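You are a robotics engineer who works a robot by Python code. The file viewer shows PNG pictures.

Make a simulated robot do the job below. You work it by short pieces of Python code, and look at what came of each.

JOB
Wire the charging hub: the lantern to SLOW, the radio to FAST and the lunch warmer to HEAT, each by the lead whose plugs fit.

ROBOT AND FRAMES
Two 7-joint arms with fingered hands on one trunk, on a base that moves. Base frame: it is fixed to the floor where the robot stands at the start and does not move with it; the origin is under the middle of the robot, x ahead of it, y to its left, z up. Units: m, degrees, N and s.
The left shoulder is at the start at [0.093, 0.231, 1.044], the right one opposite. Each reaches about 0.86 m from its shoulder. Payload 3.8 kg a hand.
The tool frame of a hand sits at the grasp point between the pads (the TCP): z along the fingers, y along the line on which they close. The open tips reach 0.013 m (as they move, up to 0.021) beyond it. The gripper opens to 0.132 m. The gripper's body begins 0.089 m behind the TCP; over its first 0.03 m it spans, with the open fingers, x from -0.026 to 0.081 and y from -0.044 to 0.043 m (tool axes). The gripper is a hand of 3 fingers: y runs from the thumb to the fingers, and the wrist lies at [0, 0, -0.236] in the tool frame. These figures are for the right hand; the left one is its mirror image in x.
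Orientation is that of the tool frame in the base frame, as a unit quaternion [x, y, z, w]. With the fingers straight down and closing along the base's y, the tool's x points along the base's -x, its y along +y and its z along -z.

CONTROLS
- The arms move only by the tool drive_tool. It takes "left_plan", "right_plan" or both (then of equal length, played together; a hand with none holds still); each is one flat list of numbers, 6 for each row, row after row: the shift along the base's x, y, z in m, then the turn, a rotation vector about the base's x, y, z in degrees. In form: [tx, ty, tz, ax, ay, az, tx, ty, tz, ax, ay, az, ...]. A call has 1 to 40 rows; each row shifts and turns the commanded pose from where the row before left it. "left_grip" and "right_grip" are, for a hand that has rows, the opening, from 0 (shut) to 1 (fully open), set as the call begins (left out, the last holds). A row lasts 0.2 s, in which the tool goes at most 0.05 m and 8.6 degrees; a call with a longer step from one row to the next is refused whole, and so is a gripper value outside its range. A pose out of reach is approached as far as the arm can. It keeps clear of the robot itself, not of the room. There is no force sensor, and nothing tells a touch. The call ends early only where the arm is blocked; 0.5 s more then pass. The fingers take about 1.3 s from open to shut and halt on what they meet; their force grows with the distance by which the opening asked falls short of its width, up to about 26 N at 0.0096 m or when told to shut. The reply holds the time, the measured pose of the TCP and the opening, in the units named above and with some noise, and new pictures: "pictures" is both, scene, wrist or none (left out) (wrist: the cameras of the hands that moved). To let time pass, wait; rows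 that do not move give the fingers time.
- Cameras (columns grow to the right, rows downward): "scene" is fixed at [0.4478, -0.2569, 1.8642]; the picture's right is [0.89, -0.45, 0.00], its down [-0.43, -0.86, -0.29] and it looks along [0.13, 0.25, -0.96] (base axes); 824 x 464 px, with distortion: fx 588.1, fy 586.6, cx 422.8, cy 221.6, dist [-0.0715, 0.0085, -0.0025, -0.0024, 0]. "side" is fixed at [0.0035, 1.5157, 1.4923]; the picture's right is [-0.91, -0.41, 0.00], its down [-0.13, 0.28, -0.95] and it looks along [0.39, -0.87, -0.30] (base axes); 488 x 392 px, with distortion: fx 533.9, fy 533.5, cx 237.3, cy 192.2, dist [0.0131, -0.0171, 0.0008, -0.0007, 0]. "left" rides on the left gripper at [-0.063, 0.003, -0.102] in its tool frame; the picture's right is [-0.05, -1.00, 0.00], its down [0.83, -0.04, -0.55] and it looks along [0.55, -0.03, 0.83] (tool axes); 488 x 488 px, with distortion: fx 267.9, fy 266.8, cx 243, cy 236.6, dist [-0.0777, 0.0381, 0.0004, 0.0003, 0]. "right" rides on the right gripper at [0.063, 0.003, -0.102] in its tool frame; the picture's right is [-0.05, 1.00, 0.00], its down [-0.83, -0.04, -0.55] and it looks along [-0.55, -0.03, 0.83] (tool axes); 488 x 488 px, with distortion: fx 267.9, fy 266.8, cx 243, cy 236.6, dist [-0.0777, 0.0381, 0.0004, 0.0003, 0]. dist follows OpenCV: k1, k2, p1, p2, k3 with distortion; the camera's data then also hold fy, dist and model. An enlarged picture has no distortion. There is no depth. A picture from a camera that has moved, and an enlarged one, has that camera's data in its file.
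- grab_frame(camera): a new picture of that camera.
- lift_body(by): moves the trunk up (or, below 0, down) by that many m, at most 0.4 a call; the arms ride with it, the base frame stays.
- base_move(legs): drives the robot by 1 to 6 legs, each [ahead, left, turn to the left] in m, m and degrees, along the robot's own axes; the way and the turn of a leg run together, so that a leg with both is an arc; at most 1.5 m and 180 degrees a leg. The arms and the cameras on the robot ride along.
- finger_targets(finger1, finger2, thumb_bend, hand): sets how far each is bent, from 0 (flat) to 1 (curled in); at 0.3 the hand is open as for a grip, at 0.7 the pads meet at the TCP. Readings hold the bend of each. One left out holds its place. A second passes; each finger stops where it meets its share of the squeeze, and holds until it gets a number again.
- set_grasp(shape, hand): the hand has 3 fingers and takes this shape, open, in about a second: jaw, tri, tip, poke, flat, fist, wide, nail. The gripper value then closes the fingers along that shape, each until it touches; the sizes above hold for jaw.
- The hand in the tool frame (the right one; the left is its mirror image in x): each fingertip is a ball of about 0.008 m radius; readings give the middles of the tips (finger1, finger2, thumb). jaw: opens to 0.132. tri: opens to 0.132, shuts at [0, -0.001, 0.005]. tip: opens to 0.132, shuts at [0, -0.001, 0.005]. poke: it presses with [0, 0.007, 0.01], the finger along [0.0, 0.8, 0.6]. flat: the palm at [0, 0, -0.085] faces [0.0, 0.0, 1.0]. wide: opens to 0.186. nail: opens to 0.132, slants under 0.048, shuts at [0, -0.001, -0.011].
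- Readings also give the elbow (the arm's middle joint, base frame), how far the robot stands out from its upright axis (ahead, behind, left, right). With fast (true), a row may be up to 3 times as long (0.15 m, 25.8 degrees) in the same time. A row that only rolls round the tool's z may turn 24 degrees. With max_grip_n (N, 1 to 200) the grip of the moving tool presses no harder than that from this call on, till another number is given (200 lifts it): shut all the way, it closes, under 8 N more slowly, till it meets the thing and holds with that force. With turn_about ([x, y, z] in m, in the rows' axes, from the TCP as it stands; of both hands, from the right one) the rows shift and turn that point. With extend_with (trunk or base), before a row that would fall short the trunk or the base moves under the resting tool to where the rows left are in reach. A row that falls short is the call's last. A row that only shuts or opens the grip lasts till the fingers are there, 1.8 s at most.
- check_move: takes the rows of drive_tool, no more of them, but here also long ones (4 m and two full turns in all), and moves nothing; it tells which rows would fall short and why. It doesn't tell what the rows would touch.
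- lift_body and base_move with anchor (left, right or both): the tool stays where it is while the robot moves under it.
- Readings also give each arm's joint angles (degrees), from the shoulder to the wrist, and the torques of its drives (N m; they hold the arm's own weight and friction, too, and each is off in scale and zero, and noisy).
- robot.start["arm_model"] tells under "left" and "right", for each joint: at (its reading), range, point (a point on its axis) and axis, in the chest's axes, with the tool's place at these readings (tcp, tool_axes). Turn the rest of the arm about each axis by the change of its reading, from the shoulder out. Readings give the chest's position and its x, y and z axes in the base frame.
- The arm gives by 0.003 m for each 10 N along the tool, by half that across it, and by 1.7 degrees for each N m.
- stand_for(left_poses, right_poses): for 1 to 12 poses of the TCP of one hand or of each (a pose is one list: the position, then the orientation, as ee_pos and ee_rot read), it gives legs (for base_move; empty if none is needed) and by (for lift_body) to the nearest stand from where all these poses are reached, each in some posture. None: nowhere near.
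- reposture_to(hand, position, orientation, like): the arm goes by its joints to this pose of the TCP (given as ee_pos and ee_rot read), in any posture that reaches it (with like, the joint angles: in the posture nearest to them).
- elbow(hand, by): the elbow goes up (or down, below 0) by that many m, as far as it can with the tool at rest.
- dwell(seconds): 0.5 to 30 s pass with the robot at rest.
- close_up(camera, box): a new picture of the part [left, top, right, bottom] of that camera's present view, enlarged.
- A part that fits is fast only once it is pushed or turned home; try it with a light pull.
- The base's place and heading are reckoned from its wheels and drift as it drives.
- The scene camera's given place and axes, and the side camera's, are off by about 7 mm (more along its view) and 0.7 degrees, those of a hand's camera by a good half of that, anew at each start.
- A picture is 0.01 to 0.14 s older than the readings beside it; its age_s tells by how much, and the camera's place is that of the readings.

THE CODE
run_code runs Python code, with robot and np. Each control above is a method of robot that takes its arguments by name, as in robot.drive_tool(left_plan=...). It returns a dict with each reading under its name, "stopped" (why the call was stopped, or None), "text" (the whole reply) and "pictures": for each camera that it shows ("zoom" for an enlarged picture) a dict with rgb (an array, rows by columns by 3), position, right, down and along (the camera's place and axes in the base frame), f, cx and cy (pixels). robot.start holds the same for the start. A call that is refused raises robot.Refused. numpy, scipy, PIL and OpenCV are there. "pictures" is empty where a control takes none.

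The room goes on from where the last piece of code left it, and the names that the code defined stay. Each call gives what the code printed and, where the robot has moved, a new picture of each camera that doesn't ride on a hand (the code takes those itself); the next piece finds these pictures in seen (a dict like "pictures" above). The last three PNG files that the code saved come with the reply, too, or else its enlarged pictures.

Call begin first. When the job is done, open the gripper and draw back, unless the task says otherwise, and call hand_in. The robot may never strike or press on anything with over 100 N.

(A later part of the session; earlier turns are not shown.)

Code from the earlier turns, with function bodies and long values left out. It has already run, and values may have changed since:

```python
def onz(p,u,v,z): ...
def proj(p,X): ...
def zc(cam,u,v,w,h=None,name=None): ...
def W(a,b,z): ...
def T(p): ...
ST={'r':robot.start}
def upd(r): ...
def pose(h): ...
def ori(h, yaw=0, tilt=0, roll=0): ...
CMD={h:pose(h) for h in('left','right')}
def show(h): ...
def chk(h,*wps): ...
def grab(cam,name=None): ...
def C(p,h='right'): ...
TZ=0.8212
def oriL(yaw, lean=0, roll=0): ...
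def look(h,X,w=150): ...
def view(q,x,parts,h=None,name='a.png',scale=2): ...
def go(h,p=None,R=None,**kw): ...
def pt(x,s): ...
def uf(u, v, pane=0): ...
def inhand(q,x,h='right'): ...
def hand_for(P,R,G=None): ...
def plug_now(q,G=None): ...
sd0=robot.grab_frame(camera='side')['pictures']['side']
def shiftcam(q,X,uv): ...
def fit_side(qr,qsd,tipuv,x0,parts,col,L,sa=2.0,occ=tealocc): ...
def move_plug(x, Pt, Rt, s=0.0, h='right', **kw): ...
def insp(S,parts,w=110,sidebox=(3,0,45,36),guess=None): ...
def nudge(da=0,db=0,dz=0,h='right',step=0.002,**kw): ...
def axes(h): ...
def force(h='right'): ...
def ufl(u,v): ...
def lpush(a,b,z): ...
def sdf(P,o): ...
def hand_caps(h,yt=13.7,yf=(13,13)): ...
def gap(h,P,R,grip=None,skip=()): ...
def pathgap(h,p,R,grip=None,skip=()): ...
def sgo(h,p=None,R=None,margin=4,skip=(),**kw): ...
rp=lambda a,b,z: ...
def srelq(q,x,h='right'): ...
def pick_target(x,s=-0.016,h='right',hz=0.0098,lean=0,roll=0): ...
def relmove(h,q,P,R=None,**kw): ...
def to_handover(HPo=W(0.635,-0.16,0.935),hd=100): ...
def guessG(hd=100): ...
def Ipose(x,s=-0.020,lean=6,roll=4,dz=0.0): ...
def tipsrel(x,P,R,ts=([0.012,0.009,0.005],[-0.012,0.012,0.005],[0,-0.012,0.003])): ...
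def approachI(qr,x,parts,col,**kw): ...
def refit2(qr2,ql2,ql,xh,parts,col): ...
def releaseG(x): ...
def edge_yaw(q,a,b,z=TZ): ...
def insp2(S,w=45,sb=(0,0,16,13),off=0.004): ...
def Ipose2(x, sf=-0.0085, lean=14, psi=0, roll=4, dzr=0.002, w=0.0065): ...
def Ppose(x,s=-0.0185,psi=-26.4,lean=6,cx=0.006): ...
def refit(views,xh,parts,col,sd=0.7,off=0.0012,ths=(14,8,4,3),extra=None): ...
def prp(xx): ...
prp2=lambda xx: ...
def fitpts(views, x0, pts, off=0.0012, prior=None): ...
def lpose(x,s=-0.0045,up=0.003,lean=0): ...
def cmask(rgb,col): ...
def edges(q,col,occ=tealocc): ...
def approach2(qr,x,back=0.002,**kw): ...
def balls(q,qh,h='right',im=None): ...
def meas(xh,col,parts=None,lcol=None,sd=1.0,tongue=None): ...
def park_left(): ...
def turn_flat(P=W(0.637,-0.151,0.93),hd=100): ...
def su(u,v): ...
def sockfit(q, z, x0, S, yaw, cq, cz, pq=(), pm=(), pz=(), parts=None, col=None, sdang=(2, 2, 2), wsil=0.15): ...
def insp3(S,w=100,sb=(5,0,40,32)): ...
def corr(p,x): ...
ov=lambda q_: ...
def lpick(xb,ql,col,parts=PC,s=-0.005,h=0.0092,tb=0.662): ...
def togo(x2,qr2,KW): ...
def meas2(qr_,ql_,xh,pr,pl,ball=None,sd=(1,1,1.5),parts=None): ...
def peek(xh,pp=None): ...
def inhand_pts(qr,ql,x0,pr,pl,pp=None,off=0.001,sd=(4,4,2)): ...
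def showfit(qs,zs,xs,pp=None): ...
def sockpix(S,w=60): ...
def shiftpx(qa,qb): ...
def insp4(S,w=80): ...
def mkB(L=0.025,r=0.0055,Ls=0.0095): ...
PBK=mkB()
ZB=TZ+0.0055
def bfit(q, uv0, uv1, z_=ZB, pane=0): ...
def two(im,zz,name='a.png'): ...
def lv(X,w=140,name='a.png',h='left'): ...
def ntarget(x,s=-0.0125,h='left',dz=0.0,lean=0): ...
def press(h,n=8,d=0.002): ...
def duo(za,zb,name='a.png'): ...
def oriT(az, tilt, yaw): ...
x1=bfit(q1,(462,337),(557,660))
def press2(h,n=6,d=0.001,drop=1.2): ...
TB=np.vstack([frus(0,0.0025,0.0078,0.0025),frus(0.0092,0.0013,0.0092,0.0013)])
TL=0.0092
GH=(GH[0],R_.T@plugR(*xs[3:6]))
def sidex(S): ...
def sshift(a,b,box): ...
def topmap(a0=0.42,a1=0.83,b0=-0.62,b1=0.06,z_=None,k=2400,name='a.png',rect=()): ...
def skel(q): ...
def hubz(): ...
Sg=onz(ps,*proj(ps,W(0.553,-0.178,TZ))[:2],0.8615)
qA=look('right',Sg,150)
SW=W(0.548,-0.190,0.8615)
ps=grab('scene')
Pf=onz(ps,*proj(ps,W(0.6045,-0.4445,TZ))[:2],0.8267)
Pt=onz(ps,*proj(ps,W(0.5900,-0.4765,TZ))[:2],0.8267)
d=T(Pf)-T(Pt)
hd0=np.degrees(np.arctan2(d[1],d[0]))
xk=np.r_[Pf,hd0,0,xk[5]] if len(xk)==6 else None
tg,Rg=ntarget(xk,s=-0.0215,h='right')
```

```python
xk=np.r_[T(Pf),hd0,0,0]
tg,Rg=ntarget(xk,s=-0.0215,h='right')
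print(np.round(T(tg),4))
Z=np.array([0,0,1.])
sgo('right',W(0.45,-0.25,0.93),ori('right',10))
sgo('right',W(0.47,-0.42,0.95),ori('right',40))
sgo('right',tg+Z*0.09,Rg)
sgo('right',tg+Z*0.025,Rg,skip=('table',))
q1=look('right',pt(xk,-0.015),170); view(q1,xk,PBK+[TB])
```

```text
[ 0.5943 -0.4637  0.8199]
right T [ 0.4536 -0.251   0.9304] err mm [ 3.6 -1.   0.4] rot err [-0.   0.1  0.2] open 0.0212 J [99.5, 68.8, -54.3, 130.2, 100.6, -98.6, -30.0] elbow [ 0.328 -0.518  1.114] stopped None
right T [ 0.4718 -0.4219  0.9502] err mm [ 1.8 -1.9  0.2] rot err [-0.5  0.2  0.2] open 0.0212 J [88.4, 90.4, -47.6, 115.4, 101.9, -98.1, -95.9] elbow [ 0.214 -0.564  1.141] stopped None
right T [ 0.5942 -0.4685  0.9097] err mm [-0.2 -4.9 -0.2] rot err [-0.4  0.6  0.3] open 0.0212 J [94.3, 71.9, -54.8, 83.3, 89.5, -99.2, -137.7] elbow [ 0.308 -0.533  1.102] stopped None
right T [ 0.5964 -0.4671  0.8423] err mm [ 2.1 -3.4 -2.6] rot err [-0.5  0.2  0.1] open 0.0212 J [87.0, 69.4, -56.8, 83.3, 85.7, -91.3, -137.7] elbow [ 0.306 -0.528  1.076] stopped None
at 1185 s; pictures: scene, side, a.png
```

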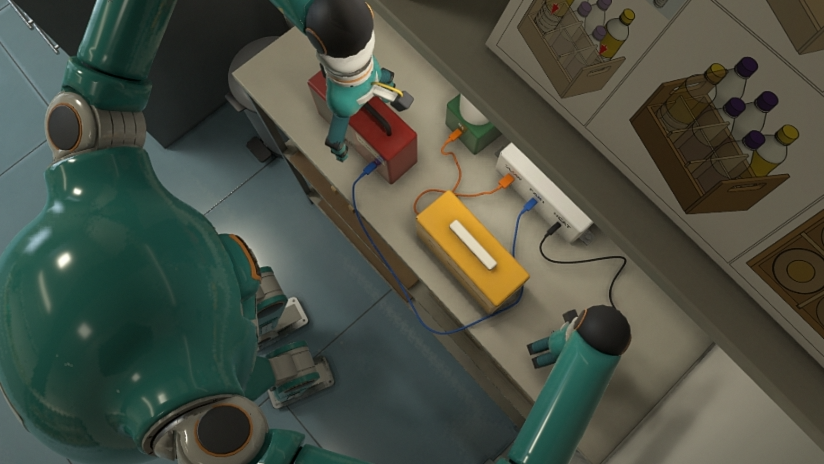

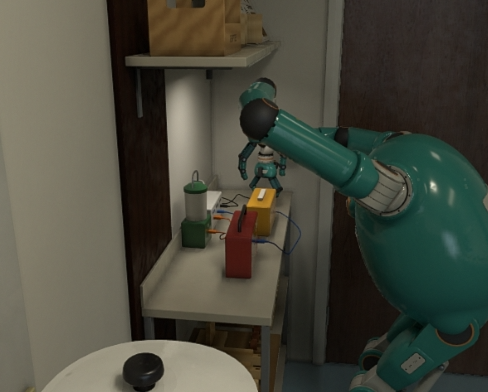

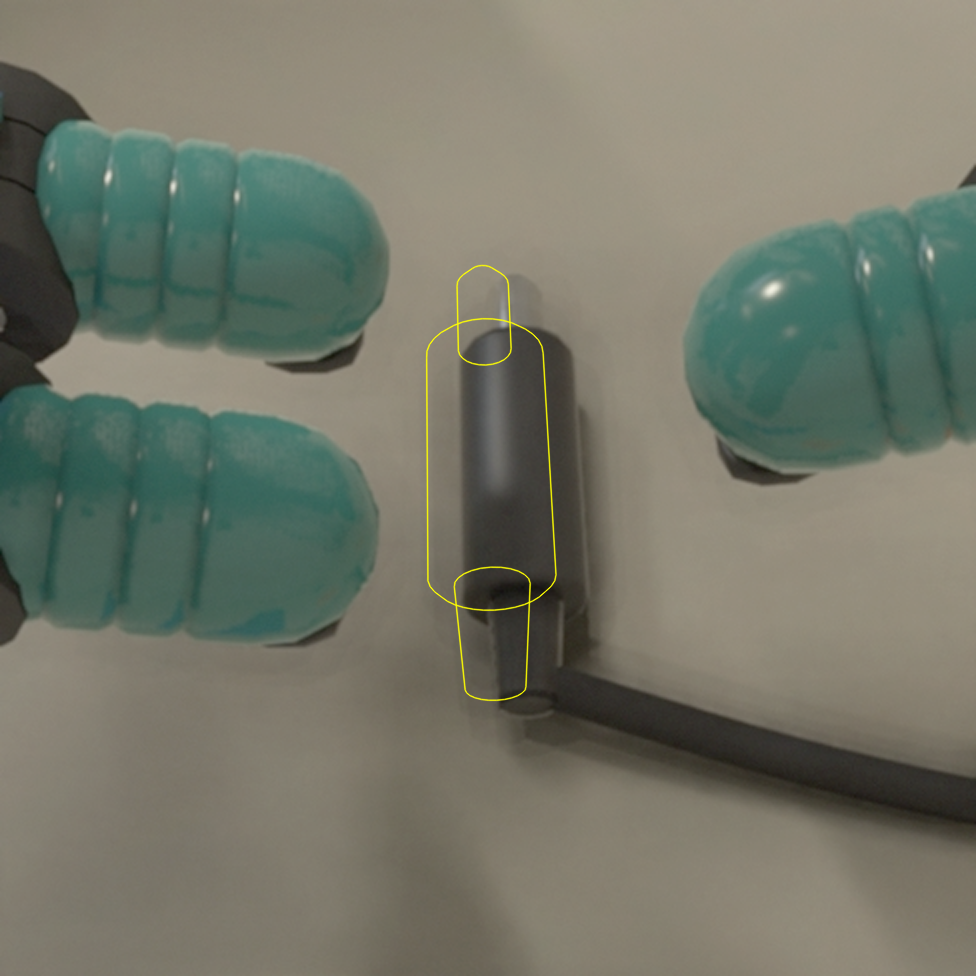

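```python
def vw(q,X):
    u,v=proj(q,X)[:2]; return np.array([975-(2*u+0.5),975-(2*v+0.5)])
u0=vw(q1,pt(xk,0)); u1=vw(q1,pt(xk,-0.0345)); print(u0,u1)
x1=bfit(q1,tuple(u0+[32,9]),tuple(u1+[32,13])); print(np.round(x1,4))
view(q1,x1,PBK+[TB],name='a.png')
tg,Rg=ntarget(x1,s=-0.0215,h='right')
relmove('right',q1,tg+Z*0.012,Rg)
q2=look('right',pt(x1,-0.015),170); view(q2,x1,PBK+[TB],name='b.png')
print(np.round(T(tg),4),np.round(T(pose('right')[0]),4))
```

```text
[484.2735 349.1009] [495.0642 687.6895]
len 34.6
[ 0.6054 -0.4464  0.8267 64.9429  0.      0.    ]
right T [ 0.5973 -0.466   0.8329] err mm [ 3.2 -2.1 -1.6] rot err [-0.5 -0.3  0.2] open 0.0212 J [85.9, 69.3, -56.7, 83.4, 85.4, -90.0, -136.8] elbow [ 0.306 -0.53   1.072] stopped None
[ 0.5963 -0.4659  0.8199] [ 0.5973 -0.466   0.8329]
at 1186 s; pictures: scene, side, a.png, b.png
```

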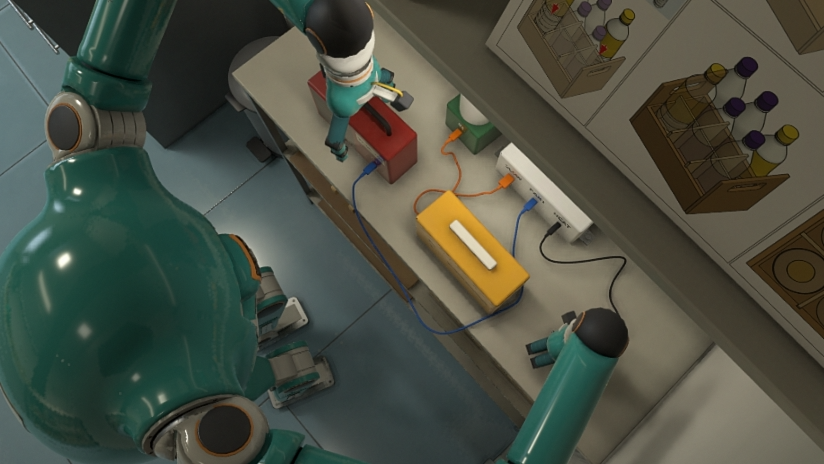

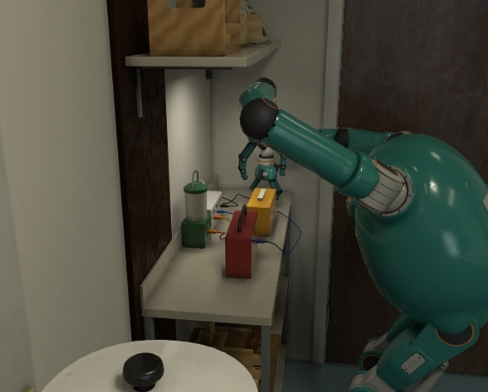

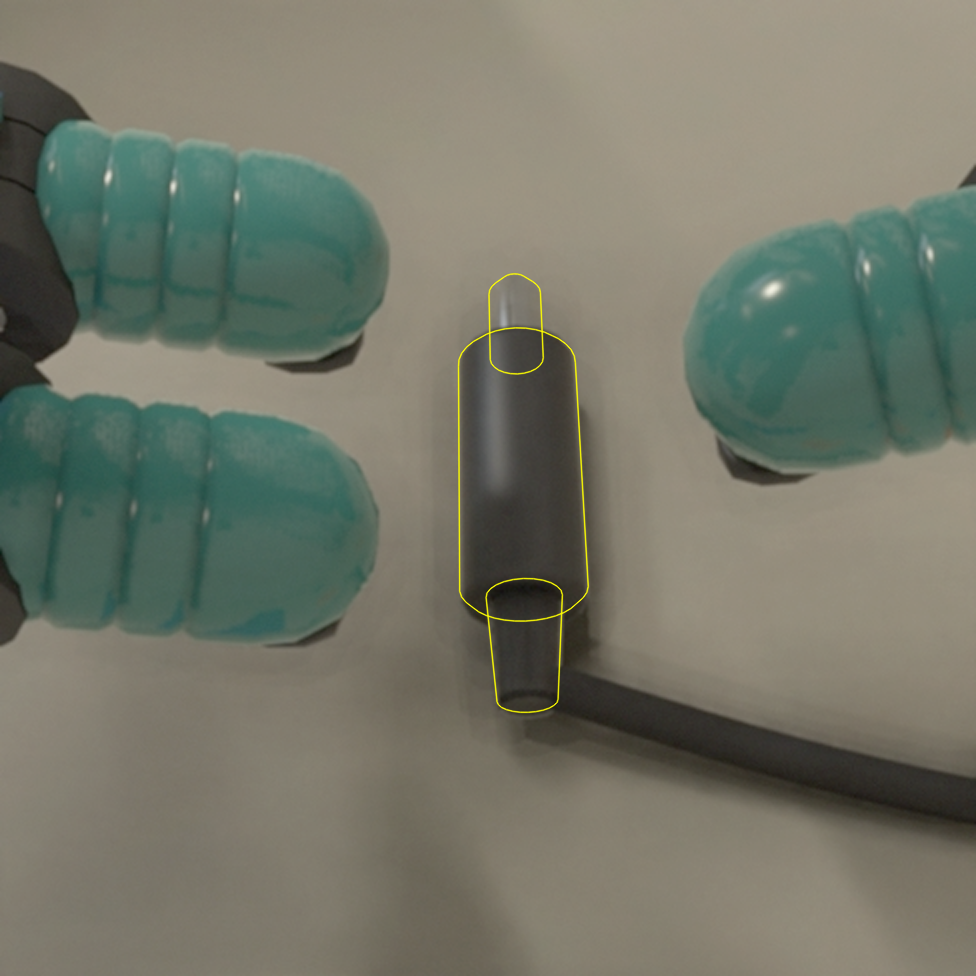

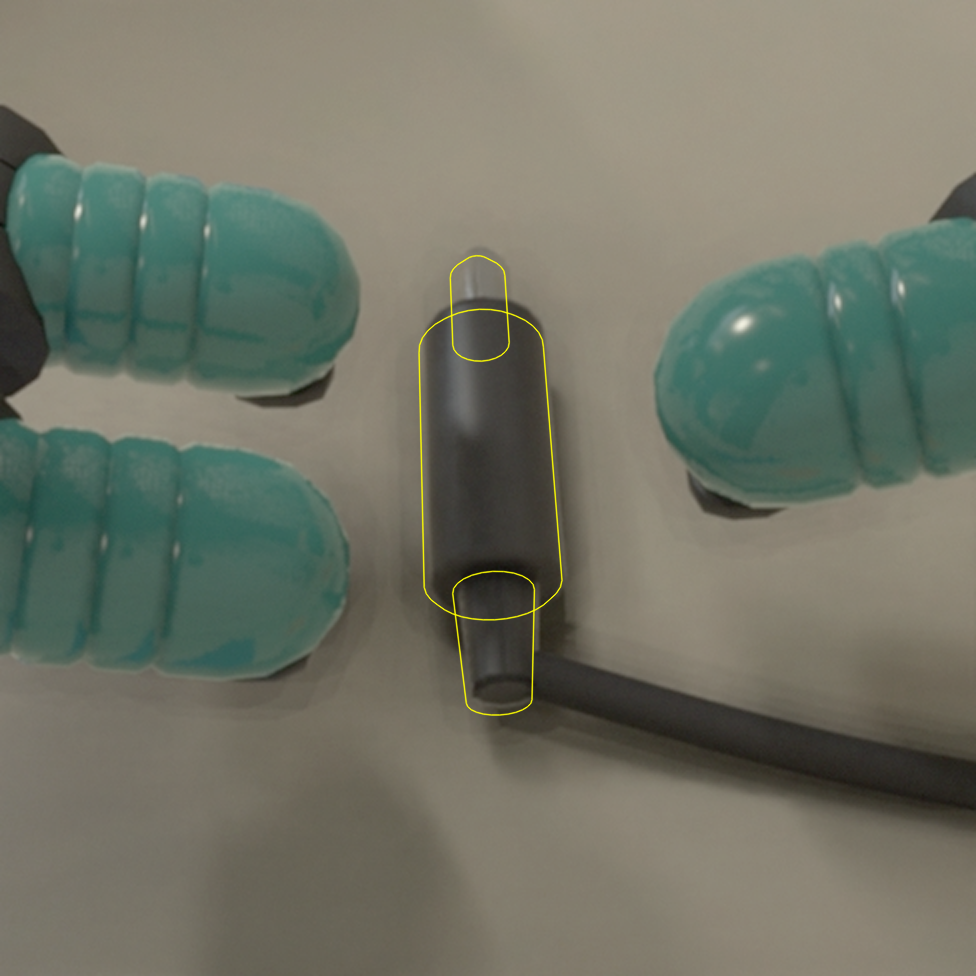

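```python
x2=bfit(q2,tuple(vw(q2,pt(x1,0))+[0,-10]),tuple(vw(q2,pt(x1,-0.0345))+[5,-8])); print(np.round(x2,4))
tg,Rg=ntarget(x2,s=-0.0215,h='right')
relmove('right',q2,tg+Z*0.002,Rg)
press2('right',7)
show('right')
q3=look('right',pt(x2,-0.015),170); view(q3,x2,PBK+[TB],name='b.png')
print(np.round(T(tg),4),np.round(T(pose('right')[0]),4),ST['r']['right_fingertips'])
```

```text
len 35.0
[ 0.606  -0.4454  0.8267 65.5429  0.      0.    ]
right T [ 0.5989 -0.4666  0.8216] err mm [ 5.1 -2.3 -1.8] rot err [-0.1 -0.1 -0. ] open 0.0212 J [85.2, 68.5, -56.9, 82.2, 85.1, -89.2, -137.9] elbow [ 0.309 -0.528  1.068] stopped None
0.8224 [ 0.5982 -0.4672  0.8203] [-0.0095 -0.0112 -0.0123] [13.99  7.4   6.75]
0.8214 [ 0.5973 -0.4658  0.8202] [-0.0095 -0.0112 -0.0123] [14.03  8.25  6.41]
0.8204 [ 0.5973 -0.466   0.8181] [-0.0095 -0.0112 -0.0123] [14.07  7.79  6.37]
0.8194 [ 0.5974 -0.4662  0.8185] [-0.0095 -0.0112 -0.0123] [14.47  7.87  6.55]
0.8184 [ 0.5969 -0.4664  0.8177] [-0.0095 -0.0112 -0.0123] [13.98  7.7   6.22]
0.8174 [ 0.5964 -0.4676  0.8185] [-0.0115 -0.0112 -0.0123] [13.2   7.88  5.85]
0.8164 [ 0.5966 -0.4675  0.8183] [-0.0115 -0.0112 -0.012 ] [12.    7.62  5.17]
right T [ 0.5966 -0.4675  0.8183] err mm [ 2.8 -3.3  1.9] rot err [-0.2 -0.2 -0. ] open 0.0214 J [84.5, 68.5, -56.9, 82.4, 84.7, -88.6, -137.9] elbow [ 0.303 -0.53   1.063] stopped None
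[ 0.5971 -0.465   0.8199] [ 0.5966 -0.4675  0.8183] [[0.0111, 0.0197, -0.0115], [-0.012, 0.0177, -0.0112], [-0.0002, -0.0187, -0.012]]
at 1195 s; pictures: scene, side, b.png
```

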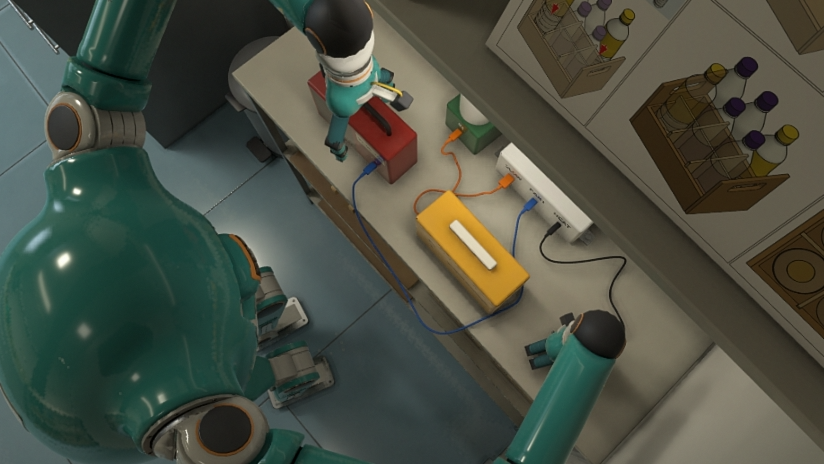

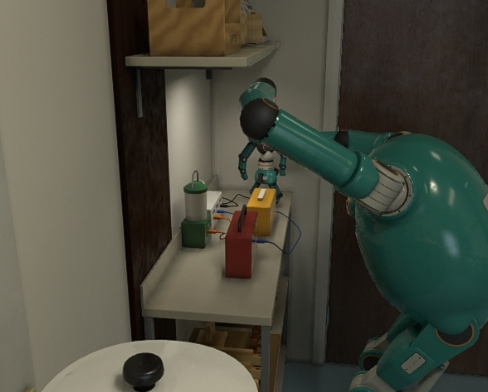

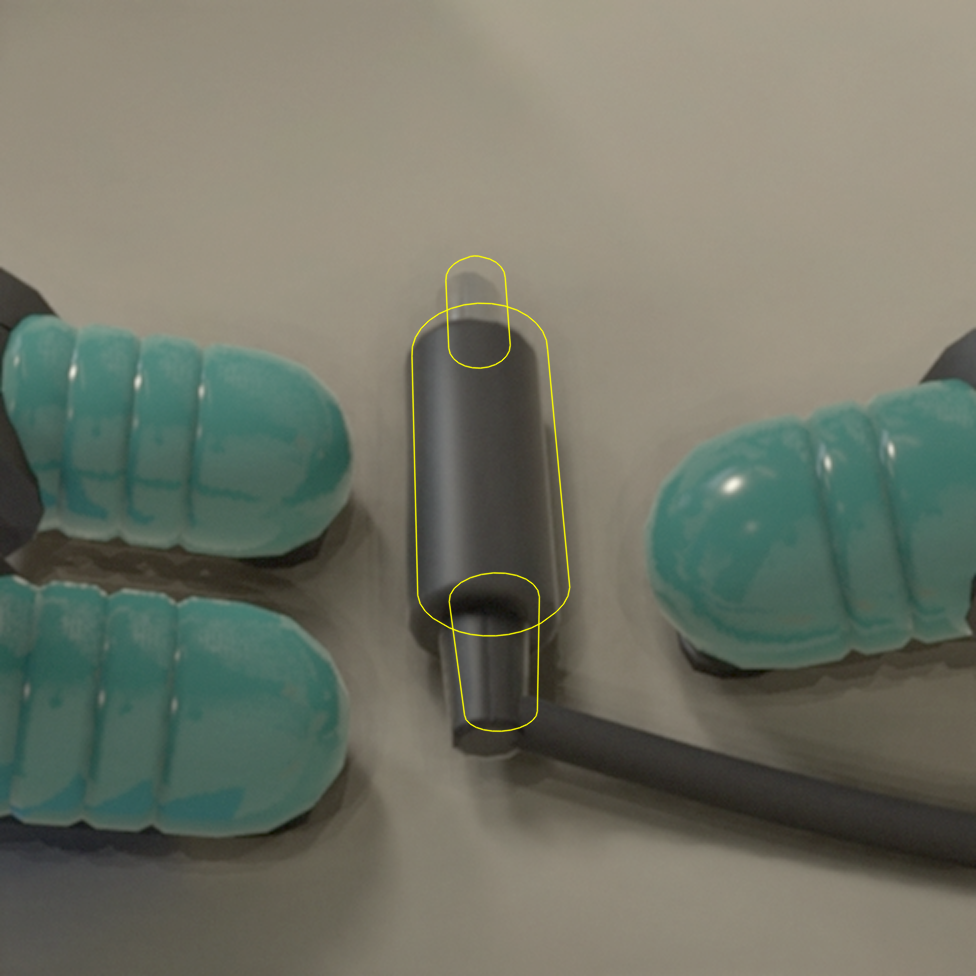

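```python
go('right',grip=0,max_grip_n=5)
print(ST['r']['right_fingertips'])
q4=look('right',pt(x2,-0.015),170); view(q4,x2,[],name='a.png')
nudge(dz=18,step=0.008)
go('right',grip=0,max_grip_n=12)
print(ST['r']['right_fingertips'])
q5=look('right',pose('right')[0],170); x5=plug_now(q5); view(q5,x5,PBK+[TB],name='b.png'); print(np.round(x5,4)); print(GH)
```

```text
right T [ 0.5965 -0.4676  0.818 ] err mm [ 2.6 -3.3  1.6] rot err [-0.2 -0.2 -0. ] open 0.0104 J [84.5, 68.5, -56.9, 82.4, 84.7, -88.5, -137.9] elbow [ 0.305 -0.528  1.064] stopped None
[[0.012, 0.0118, -0.0111], [-0.0125, 0.0106, -0.0114], [0.0007, -0.0133, -0.0125]]
right T [ 0.5967 -0.4658  0.8337] err mm [ 2.8 -1.5 -0.7] rot err [-0.1 -0.1 -0. ] open 0.0034 J [85.8, 69.0, -56.2, 82.8, 85.6, -90.5, -137.7] elbow [ 0.306 -0.53   1.07 ] stopped None
[[0.0121, 0.0086, -0.0104], [-0.0115, 0.0088, -0.0103], [-0.0002, -0.0116, -0.0122]]
[  0.6061  -0.4433   0.8401  63.4163  -3.9449 180.2423]
(array([-0.023,  0.   , -0.006]), array([[-0.9968,  0.0343,  0.0717],
       [-0.0342, -0.9994,  0.0032],
       [ 0.0718,  0.0007,  0.9974]]))
at 1197 s; pictures: scene, side, a.png, b.png
```

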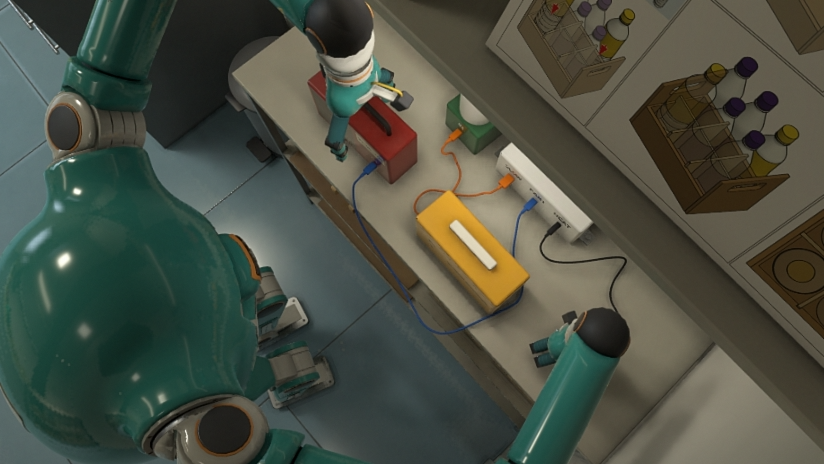

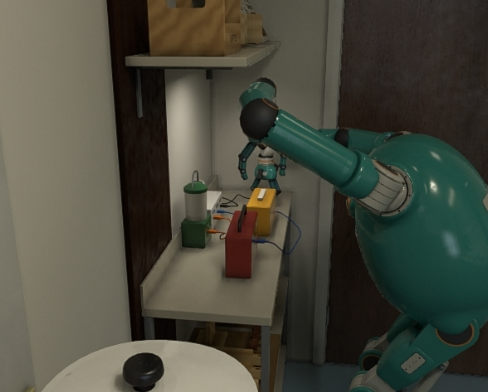

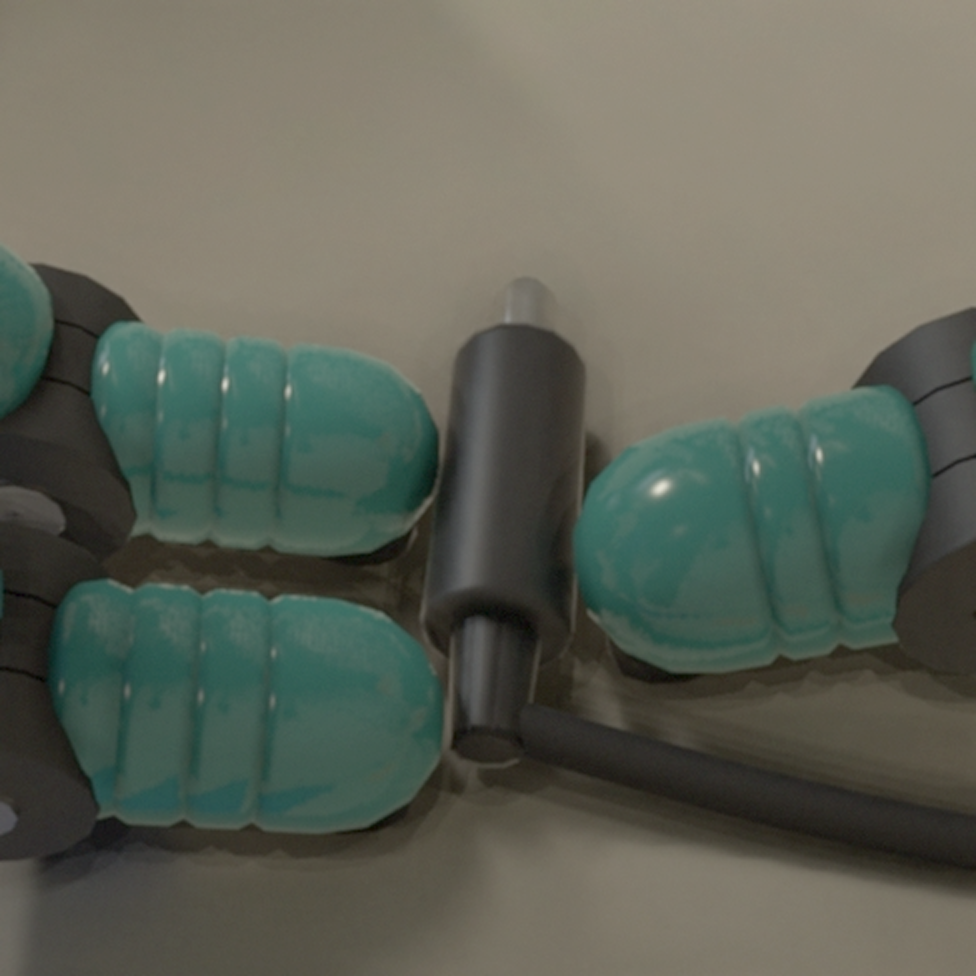

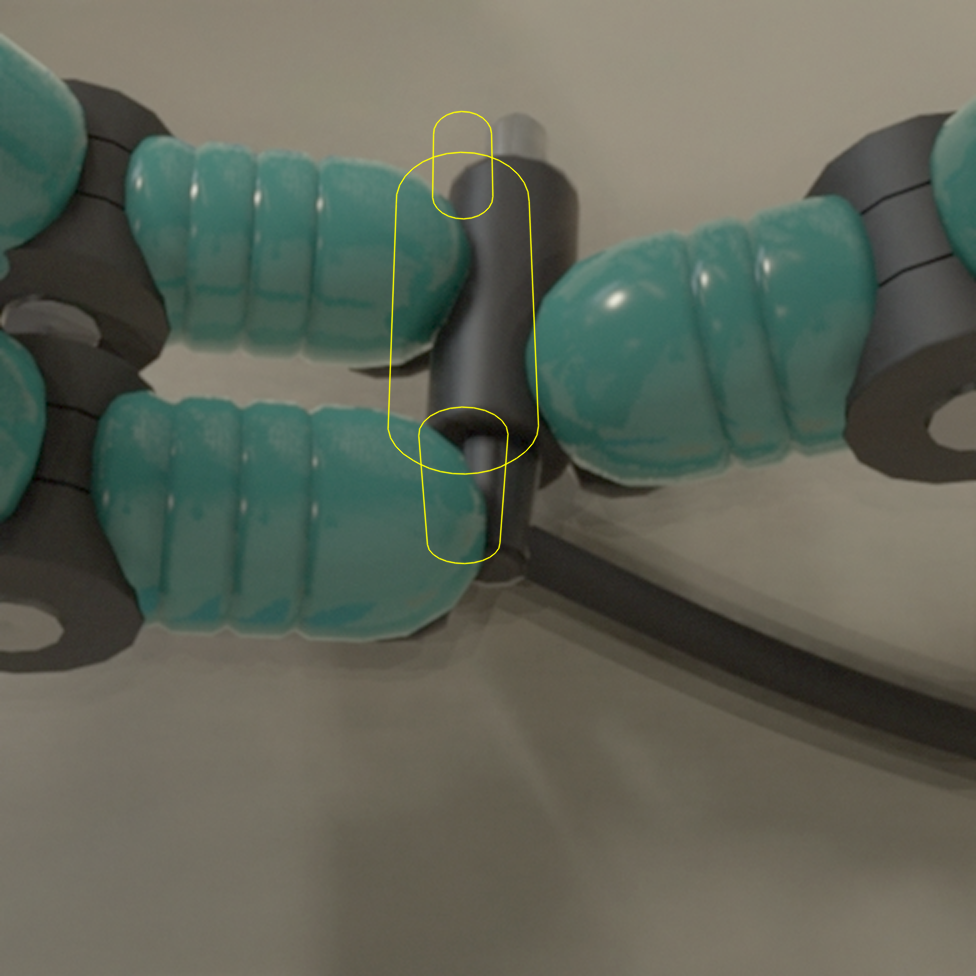

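```python
nudge(dz=45,step=0.012)
def slow(h,P,R,n=None):
    P0,R0=CMD[h]
    from scipy.spatial.transform import Rotation as Ro
    rv=Ro.from_matrix(R@R0.T).as_rotvec(degrees=True); d=P-P0
    n=n or int(max(1,np.ceil(np.linalg.norm(d)/0.015),np.ceil(np.linalg.norm(rv)/4)))
    plan=list(np.r_[d/n,rv/n])*n
    r=upd(robot.drive_tool(**{h+'_plan':[float(t) for t in plan]},pictures='none'))
    CMD[h]=(P.copy(),R.copy()); show(h); return r
for P,R in [(W(0.51,-0.42,0.885),ori('right',45)),(W(0.475,-0.32,0.885),ori('right',22)),(W(0.478,-0.19,0.865),ori('right',6,4))]:
    print(gap('right',P,R))
    slow('right',P,R); print(force('right'),ST['r']['right_fingertips'])
q5=look('right',C(np.array([-0.02,0,-0.005])) if False else pose('right')[0]+W(0.02,0,0)-W(0,0,0),170); x5=plug_now(q5); view(q5,x5,PBK+[TB],name='b.png'); print(np.round(x5,4))
zS=zc('side',*[int(t) for t in proj(sd0,W(0.515,-0.19,0.8615))[:2]],40,32,name='a.png')
```

```text
[(49.9, 'table', 'th0'), (59.7, 'warm', 'f21'), (161.5, 'door', 'cam'), (205.3, 'plugH', 'f20'), (212.4, 'hub', 'thj'), (214.8, 'shelf', 'wrist'), (236.2, 'plugF', 'f20'), (260.7, 'splash', 'thj'), (267.0, 'wall', 'wrist'), (272.0, 'plugA', 'f20'), (341.2, 'radio', 'f22'), (350.9, 'lant', 'back'), (355.3, 'lcap', 'back'), (359.3, 'lglass', 'back'), (362.6, 'plugR', 'f22'), (366.2, 'lhandle', 'back'), (371.2, 'rhandle', 'f22'), (371.4, 'plugL', 'f22')]
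right T [ 0.5132 -0.4231  0.8834] err mm [ 3.2 -3.1 -1.6] rot err [-0.1  0.2  0.4] open 0.0034 J [84.5, 82.3, -52.6, 108.8, 92.9, -92.4, -103.0] elbow [ 0.249 -0.557  1.109] stopped None
[-0.7 -0.9] [[0.0124, 0.0077, -0.0111], [-0.0115, 0.0088, -0.0103], [-0.0002, -0.0116, -0.0122]]
[(42.5, 'warm', 'thj'), (53.1, 'table', 'f20'), (213.2, 'plugH', 'thj'), (221.0, 'plugF', 'f20'), (223.6, 'shelf', 'wrist'), (236.4, 'plugA', 'f20'), (238.1, 'hub', 'thj'), (247.0, 'radio', 'f22'), (264.1, 'plugR', 'f22'), (271.3, 'door', 'thj'), (280.0, 'rhandle', 'f22'), (302.0, 'wall', 'wrist'), (303.8, 'lant', 'f22'), (303.9, 'plugL', 'f22'), (306.9, 'lcap', 'back'), (308.7, 'splash', 'thj'), (310.9, 'lglass', 'back'), (321.3, 'lhandle', 'back')]
right T [ 0.476  -0.3225  0.8832] err mm [ 1.  -2.5 -1.8] rot err [-0.3  0.4  0.3] open 0.0034 J [87.9, 76.0, -54.0, 124.2, 92.8, -94.4, -58.6] elbow [ 0.279 -0.545  1.101] stopped None
[-0.  -0.5] [[0.0124, 0.0077, -0.0111], [-0.0115, 0.0088, -0.0103], [-0.0002, -0.0116, -0.0122]]
[(32.9, 'table', 'f20'), (48.8, 'warm', 'back'), (130.7, 'radio', 'f22'), (136.8, 'plugR', 'f22'), (168.5, 'rhandle', 'f22'), (204.5, 'plugA', 'f20'), (216.3, 'plugF', 'thj'), (222.4, 'plugL', 'f21'), (226.6, 'plugH', 'thj'), (236.8, 'hub', 'back'), (241.7, 'lcap', 'back'), (242.0, 'lant', 'back'), (245.4, 'lglass', 'back'), (247.5, 'shelf', 'wrist'), (264.1, 'lhandle', 'back'), (307.0, 'wall', 'back'), (308.9, 'splash', 'back'), (398.6, 'door', 'thj')]
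right T [ 0.4806 -0.1928  0.8662] err mm [ 2.6 -2.8  1.2] rot err [0.  0.3 0.1] open 0.0032 J [93.2, 54.8, -59.2, 127.9, 83.8, -96.8, -19.3] elbow [ 0.372 -0.477  1.061] stopped None
[ 0.5 -0.2] [[0.0124, 0.0077, -0.0111], [-0.0115, 0.0088, -0.0103], [-0.0002, -0.0116, -0.0122]]
[  0.504   -0.1899   0.8727   4.3332  -0.3889 180.2103]
at 1205 s; pictures: scene, side, b.png, a.png
```

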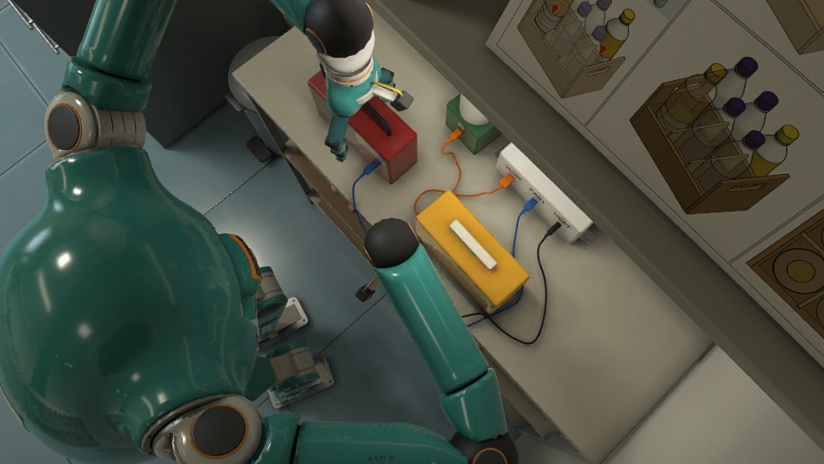

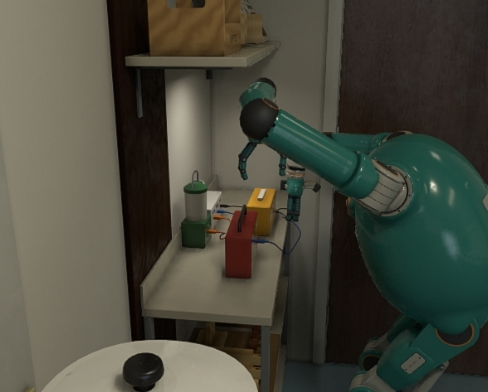

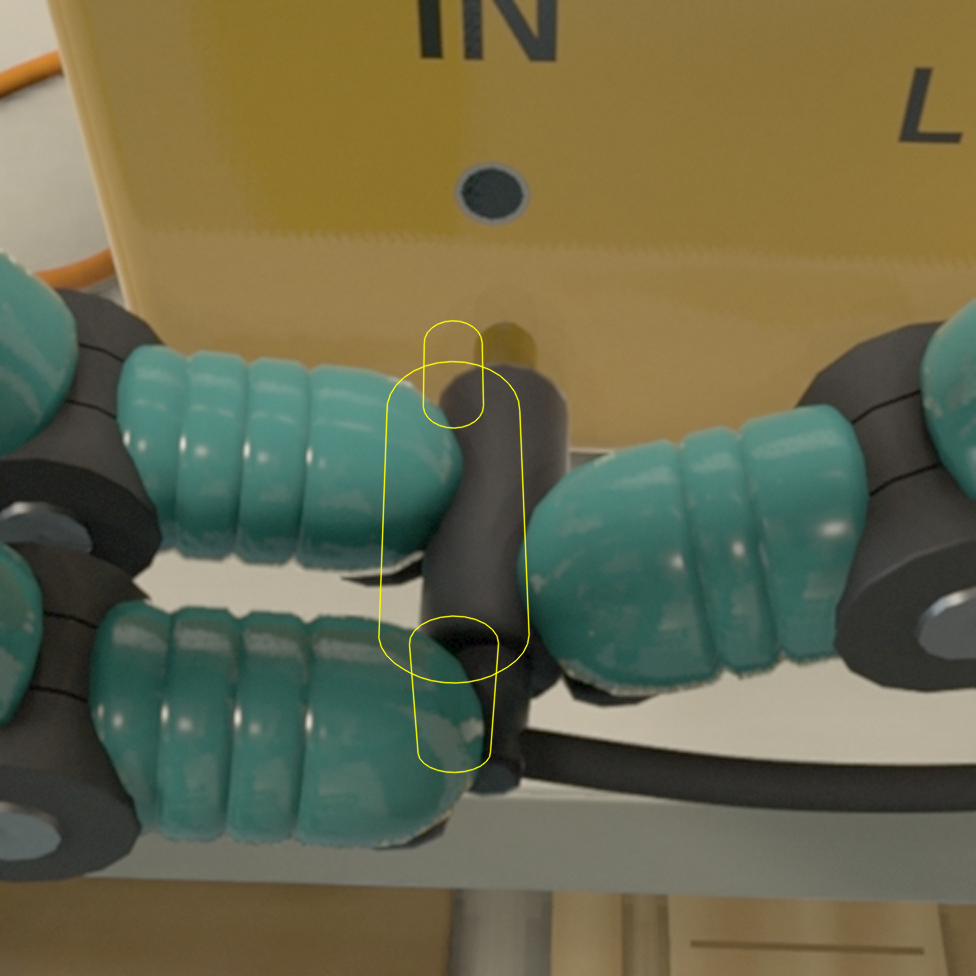

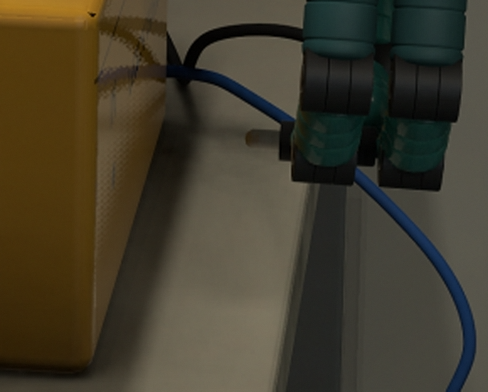

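```python
RB=oriL(180,8); PB=W(0.656,-0.188,0.885)
print(np.round(np.array([T(RB[:,i])-T(np.zeros(3)) for i in range(3)]),3))
go('left',grip=0,max_grip_n=200)
print(gap('left',PB,RB,0)[:6]); print(gap('left',PB+Z*0.1,RB,0)[:6])
r=chk('left',(W(0.60,-0.10,1.06),oriL(150,4)),(PB+Z*0.11,RB),(PB,RB))
```

```text
[[-0.99   0.     0.139]
 [ 0.     1.    -0.   ]
 [-0.139  0.    -0.99 ]]
left T [ 0.5571 -0.0183  1.0729] err mm [-2.9  1.7  2.9] rot err [-0.7  0.2  0.3] open 0.0001 J [142.4, 63.0, -85.2, 107.3, -57.3, 91.7, -70.1] elbow [0.531 0.282 1.279] stopped None
[(9.3, 'warm', 'f20'), (28.6, 'plugA', 'f10'), (49.0, 'table', 'f10'), (57.0, 'plugF', 'th1'), (62.1, 'hub', 'f11'), (65.9, 'wall', 'cam')]
[(41.7, 'warm', 'f20'), (65.9, 'wall', 'cam'), (76.7, 'lcap', 'f12'), (84.0, 'lhandle', 'cam'), (86.5, 'lglass', 'f12'), (100.2, 'hub', 'f10')]
every row is in reach
left fingertips at the last pose, as now bent (base frame): [[0.691, -0.007, 0.879], [0.668, -0.013, 0.881], [0.682, -0.017, 0.881]]
at 1209 s; pictures: scene, side
```

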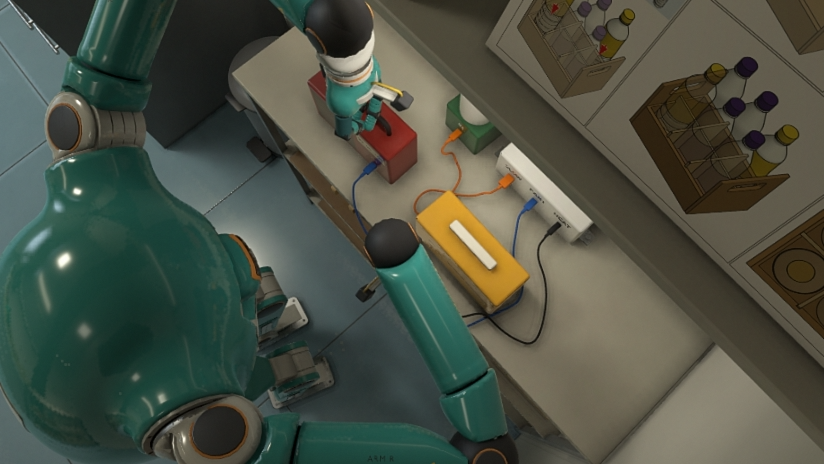

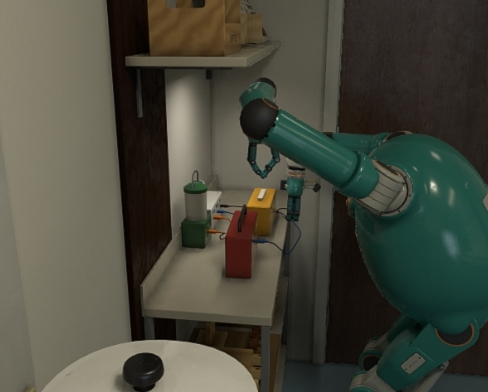

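```python
PB=W(0.656,-0.196,0.885)
sgo('left',W(0.62,-0.11,1.06),oriL(150,4))
sgo('left',PB+Z*0.11,RB)
sgo('left',PB+Z*0.03,RB)
sgo('left',PB,RB)
show('right')
print(force('left'))
p=grab('left','b.png')
z=zc('side',250,205,110,90,name='a.png')
```

```text
left T [ 0.6168 -0.1101  1.059 ] err mm [-3.2 -0.1 -1. ] rot err [-0.4  0.1 -0. ] open 0.0001 J [142.0, 43.0, -93.2, 78.1, -55.5, 92.7, -42.3] elbow [0.544 0.167 1.275] stopped None
left T [ 0.6546 -0.1937  0.9933] err mm [-1.4  2.3 -1.7] rot err [-0.3 -0.2  0. ] open 0.0001 J [135.0, 23.3, -97.1, 47.9, -53.1, 91.9, -24.7] elbow [0.541 0.066 1.215] stopped None
left T [ 0.652  -0.1964  0.9171] err mm [-4.  -0.4  2.1] rot err [-0.3 -0.4 -0.2] open 0.0001 J [130.8, 23.5, -101.2, 54.7, -54.1, 82.4, -22.7] elbow [0.552 0.071 1.186] stopped None
left T [ 0.6533 -0.1958  0.8845] err mm [-2.7  0.2 -0.5] rot err [-0.3 -0.4 -0.2] open 0.0001 J [128.0, 22.7, -101.9, 54.9, -55.6, 79.7, -22.8] elbow [0.554 0.069 1.171] stopped None
right T [ 0.4824 -0.1933  0.8656] err mm [ 4.4 -3.3  0.6] rot err [0.1 0.4 0.2] open 0.0032 J [93.4, 55.0, -59.0, 128.0, 84.1, -96.9, -19.3] elbow [ 0.373 -0.477  1.058] stopped None
[-0.6 -0.3]
at 1215 s; pictures: scene, side, b.png, a.png
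```

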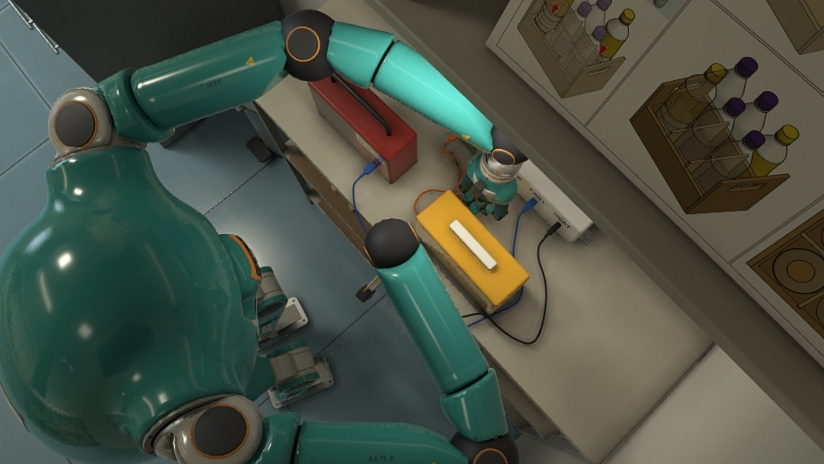

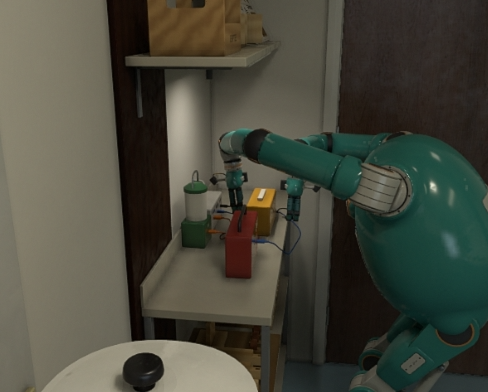

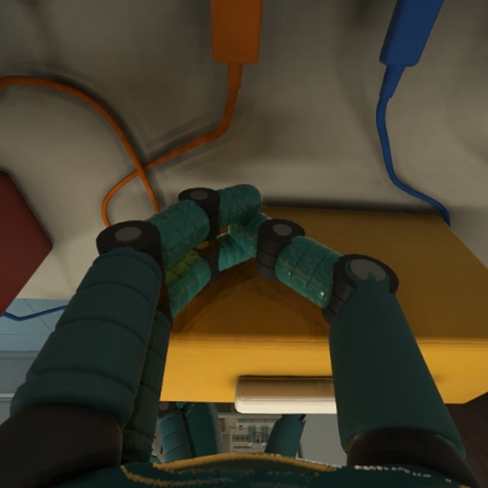

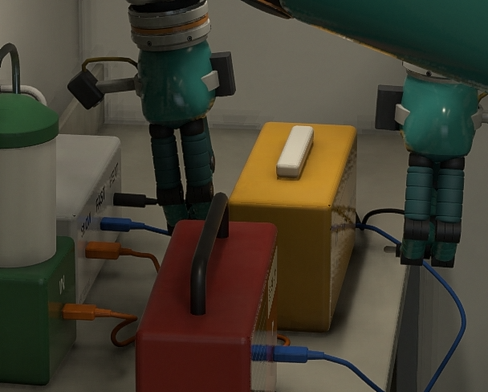

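```python
for i in range(9):
    nudge(da=-1.5,h='left')
    f=force('left'); print(np.round(T(CMD['left'][0]),4),np.round(T(pose('left')[0]),4),f,ST['r']['left_fingertips'][1])
    if f[0]<-3.0: break
```

```text
[ 0.6545 -0.196   0.885 ] [ 0.6533 -0.1965  0.8835] [-0.6 -0.1] [0.0118, 0.0004, 0.0041]
[ 0.653 -0.196  0.885] [ 0.6508 -0.1965  0.8839] [-0.5 -0.1] [0.0118, 0.0004, 0.0041]
[ 0.6515 -0.196   0.885 ] [ 0.6489 -0.197   0.883 ] [-0.9  0.3] [0.0118, 0.0004, 0.0041]
[ 0.65  -0.196  0.885] [ 0.6472 -0.1987  0.8837] [-0.6 -0.1] [0.0118, 0.0004, 0.0041]
[ 0.6485 -0.196   0.885 ] [ 0.6462 -0.1967  0.8841] [-0.8 -0.1] [0.0118, 0.0004, 0.0041]
[ 0.647 -0.196  0.885] [ 0.6448 -0.1961  0.8836] [-0.9  0. ] [0.0118, 0.0004, 0.0041]
[ 0.6455 -0.196   0.885 ] [ 0.6445 -0.1961  0.8834] [-0.6 -0. ] [0.0118, 0.0004, 0.0041]
[ 0.644 -0.196  0.885] [ 0.6455 -0.1966  0.8833] [-3.2 -0.2] [0.0118, 0.0004, 0.0041]
at 1219 s; pictures: scene, side
```

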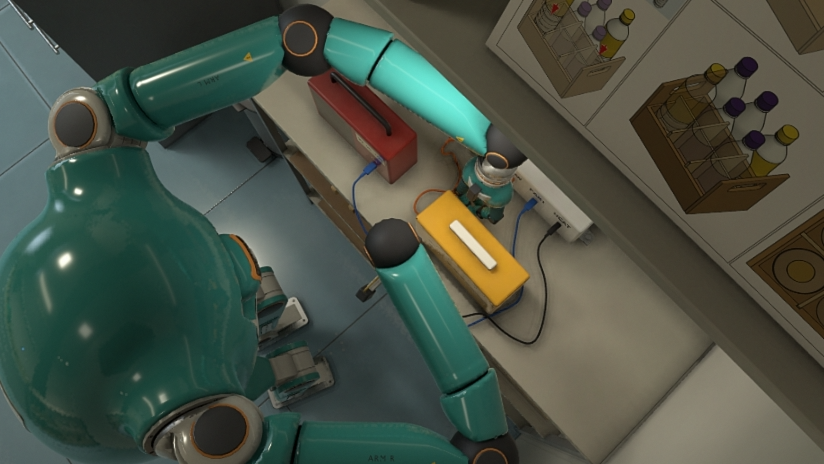

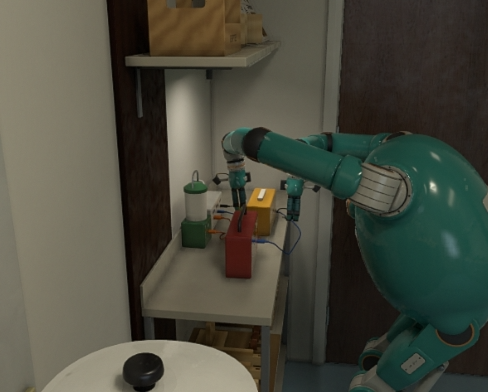

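```python
nudge(da=21,dz=-11,db=2,step=0.005)
show('right')
q,z=insp3(SW,100,(5,0,24,20))
```

```text
right T [ 0.5035 -0.1909  0.8537] err mm [ 4.5 -2.9 -0.3] rot err [0.1 0.4 0.2] open 0.0032 J [93.0, 53.0, -60.4, 123.2, 81.8, -96.0, -22.5] elbow [ 0.378 -0.469  1.056] stopped None
[ 0.5 -0.9]
at 1221 s; pictures: scene, side, a.png
```

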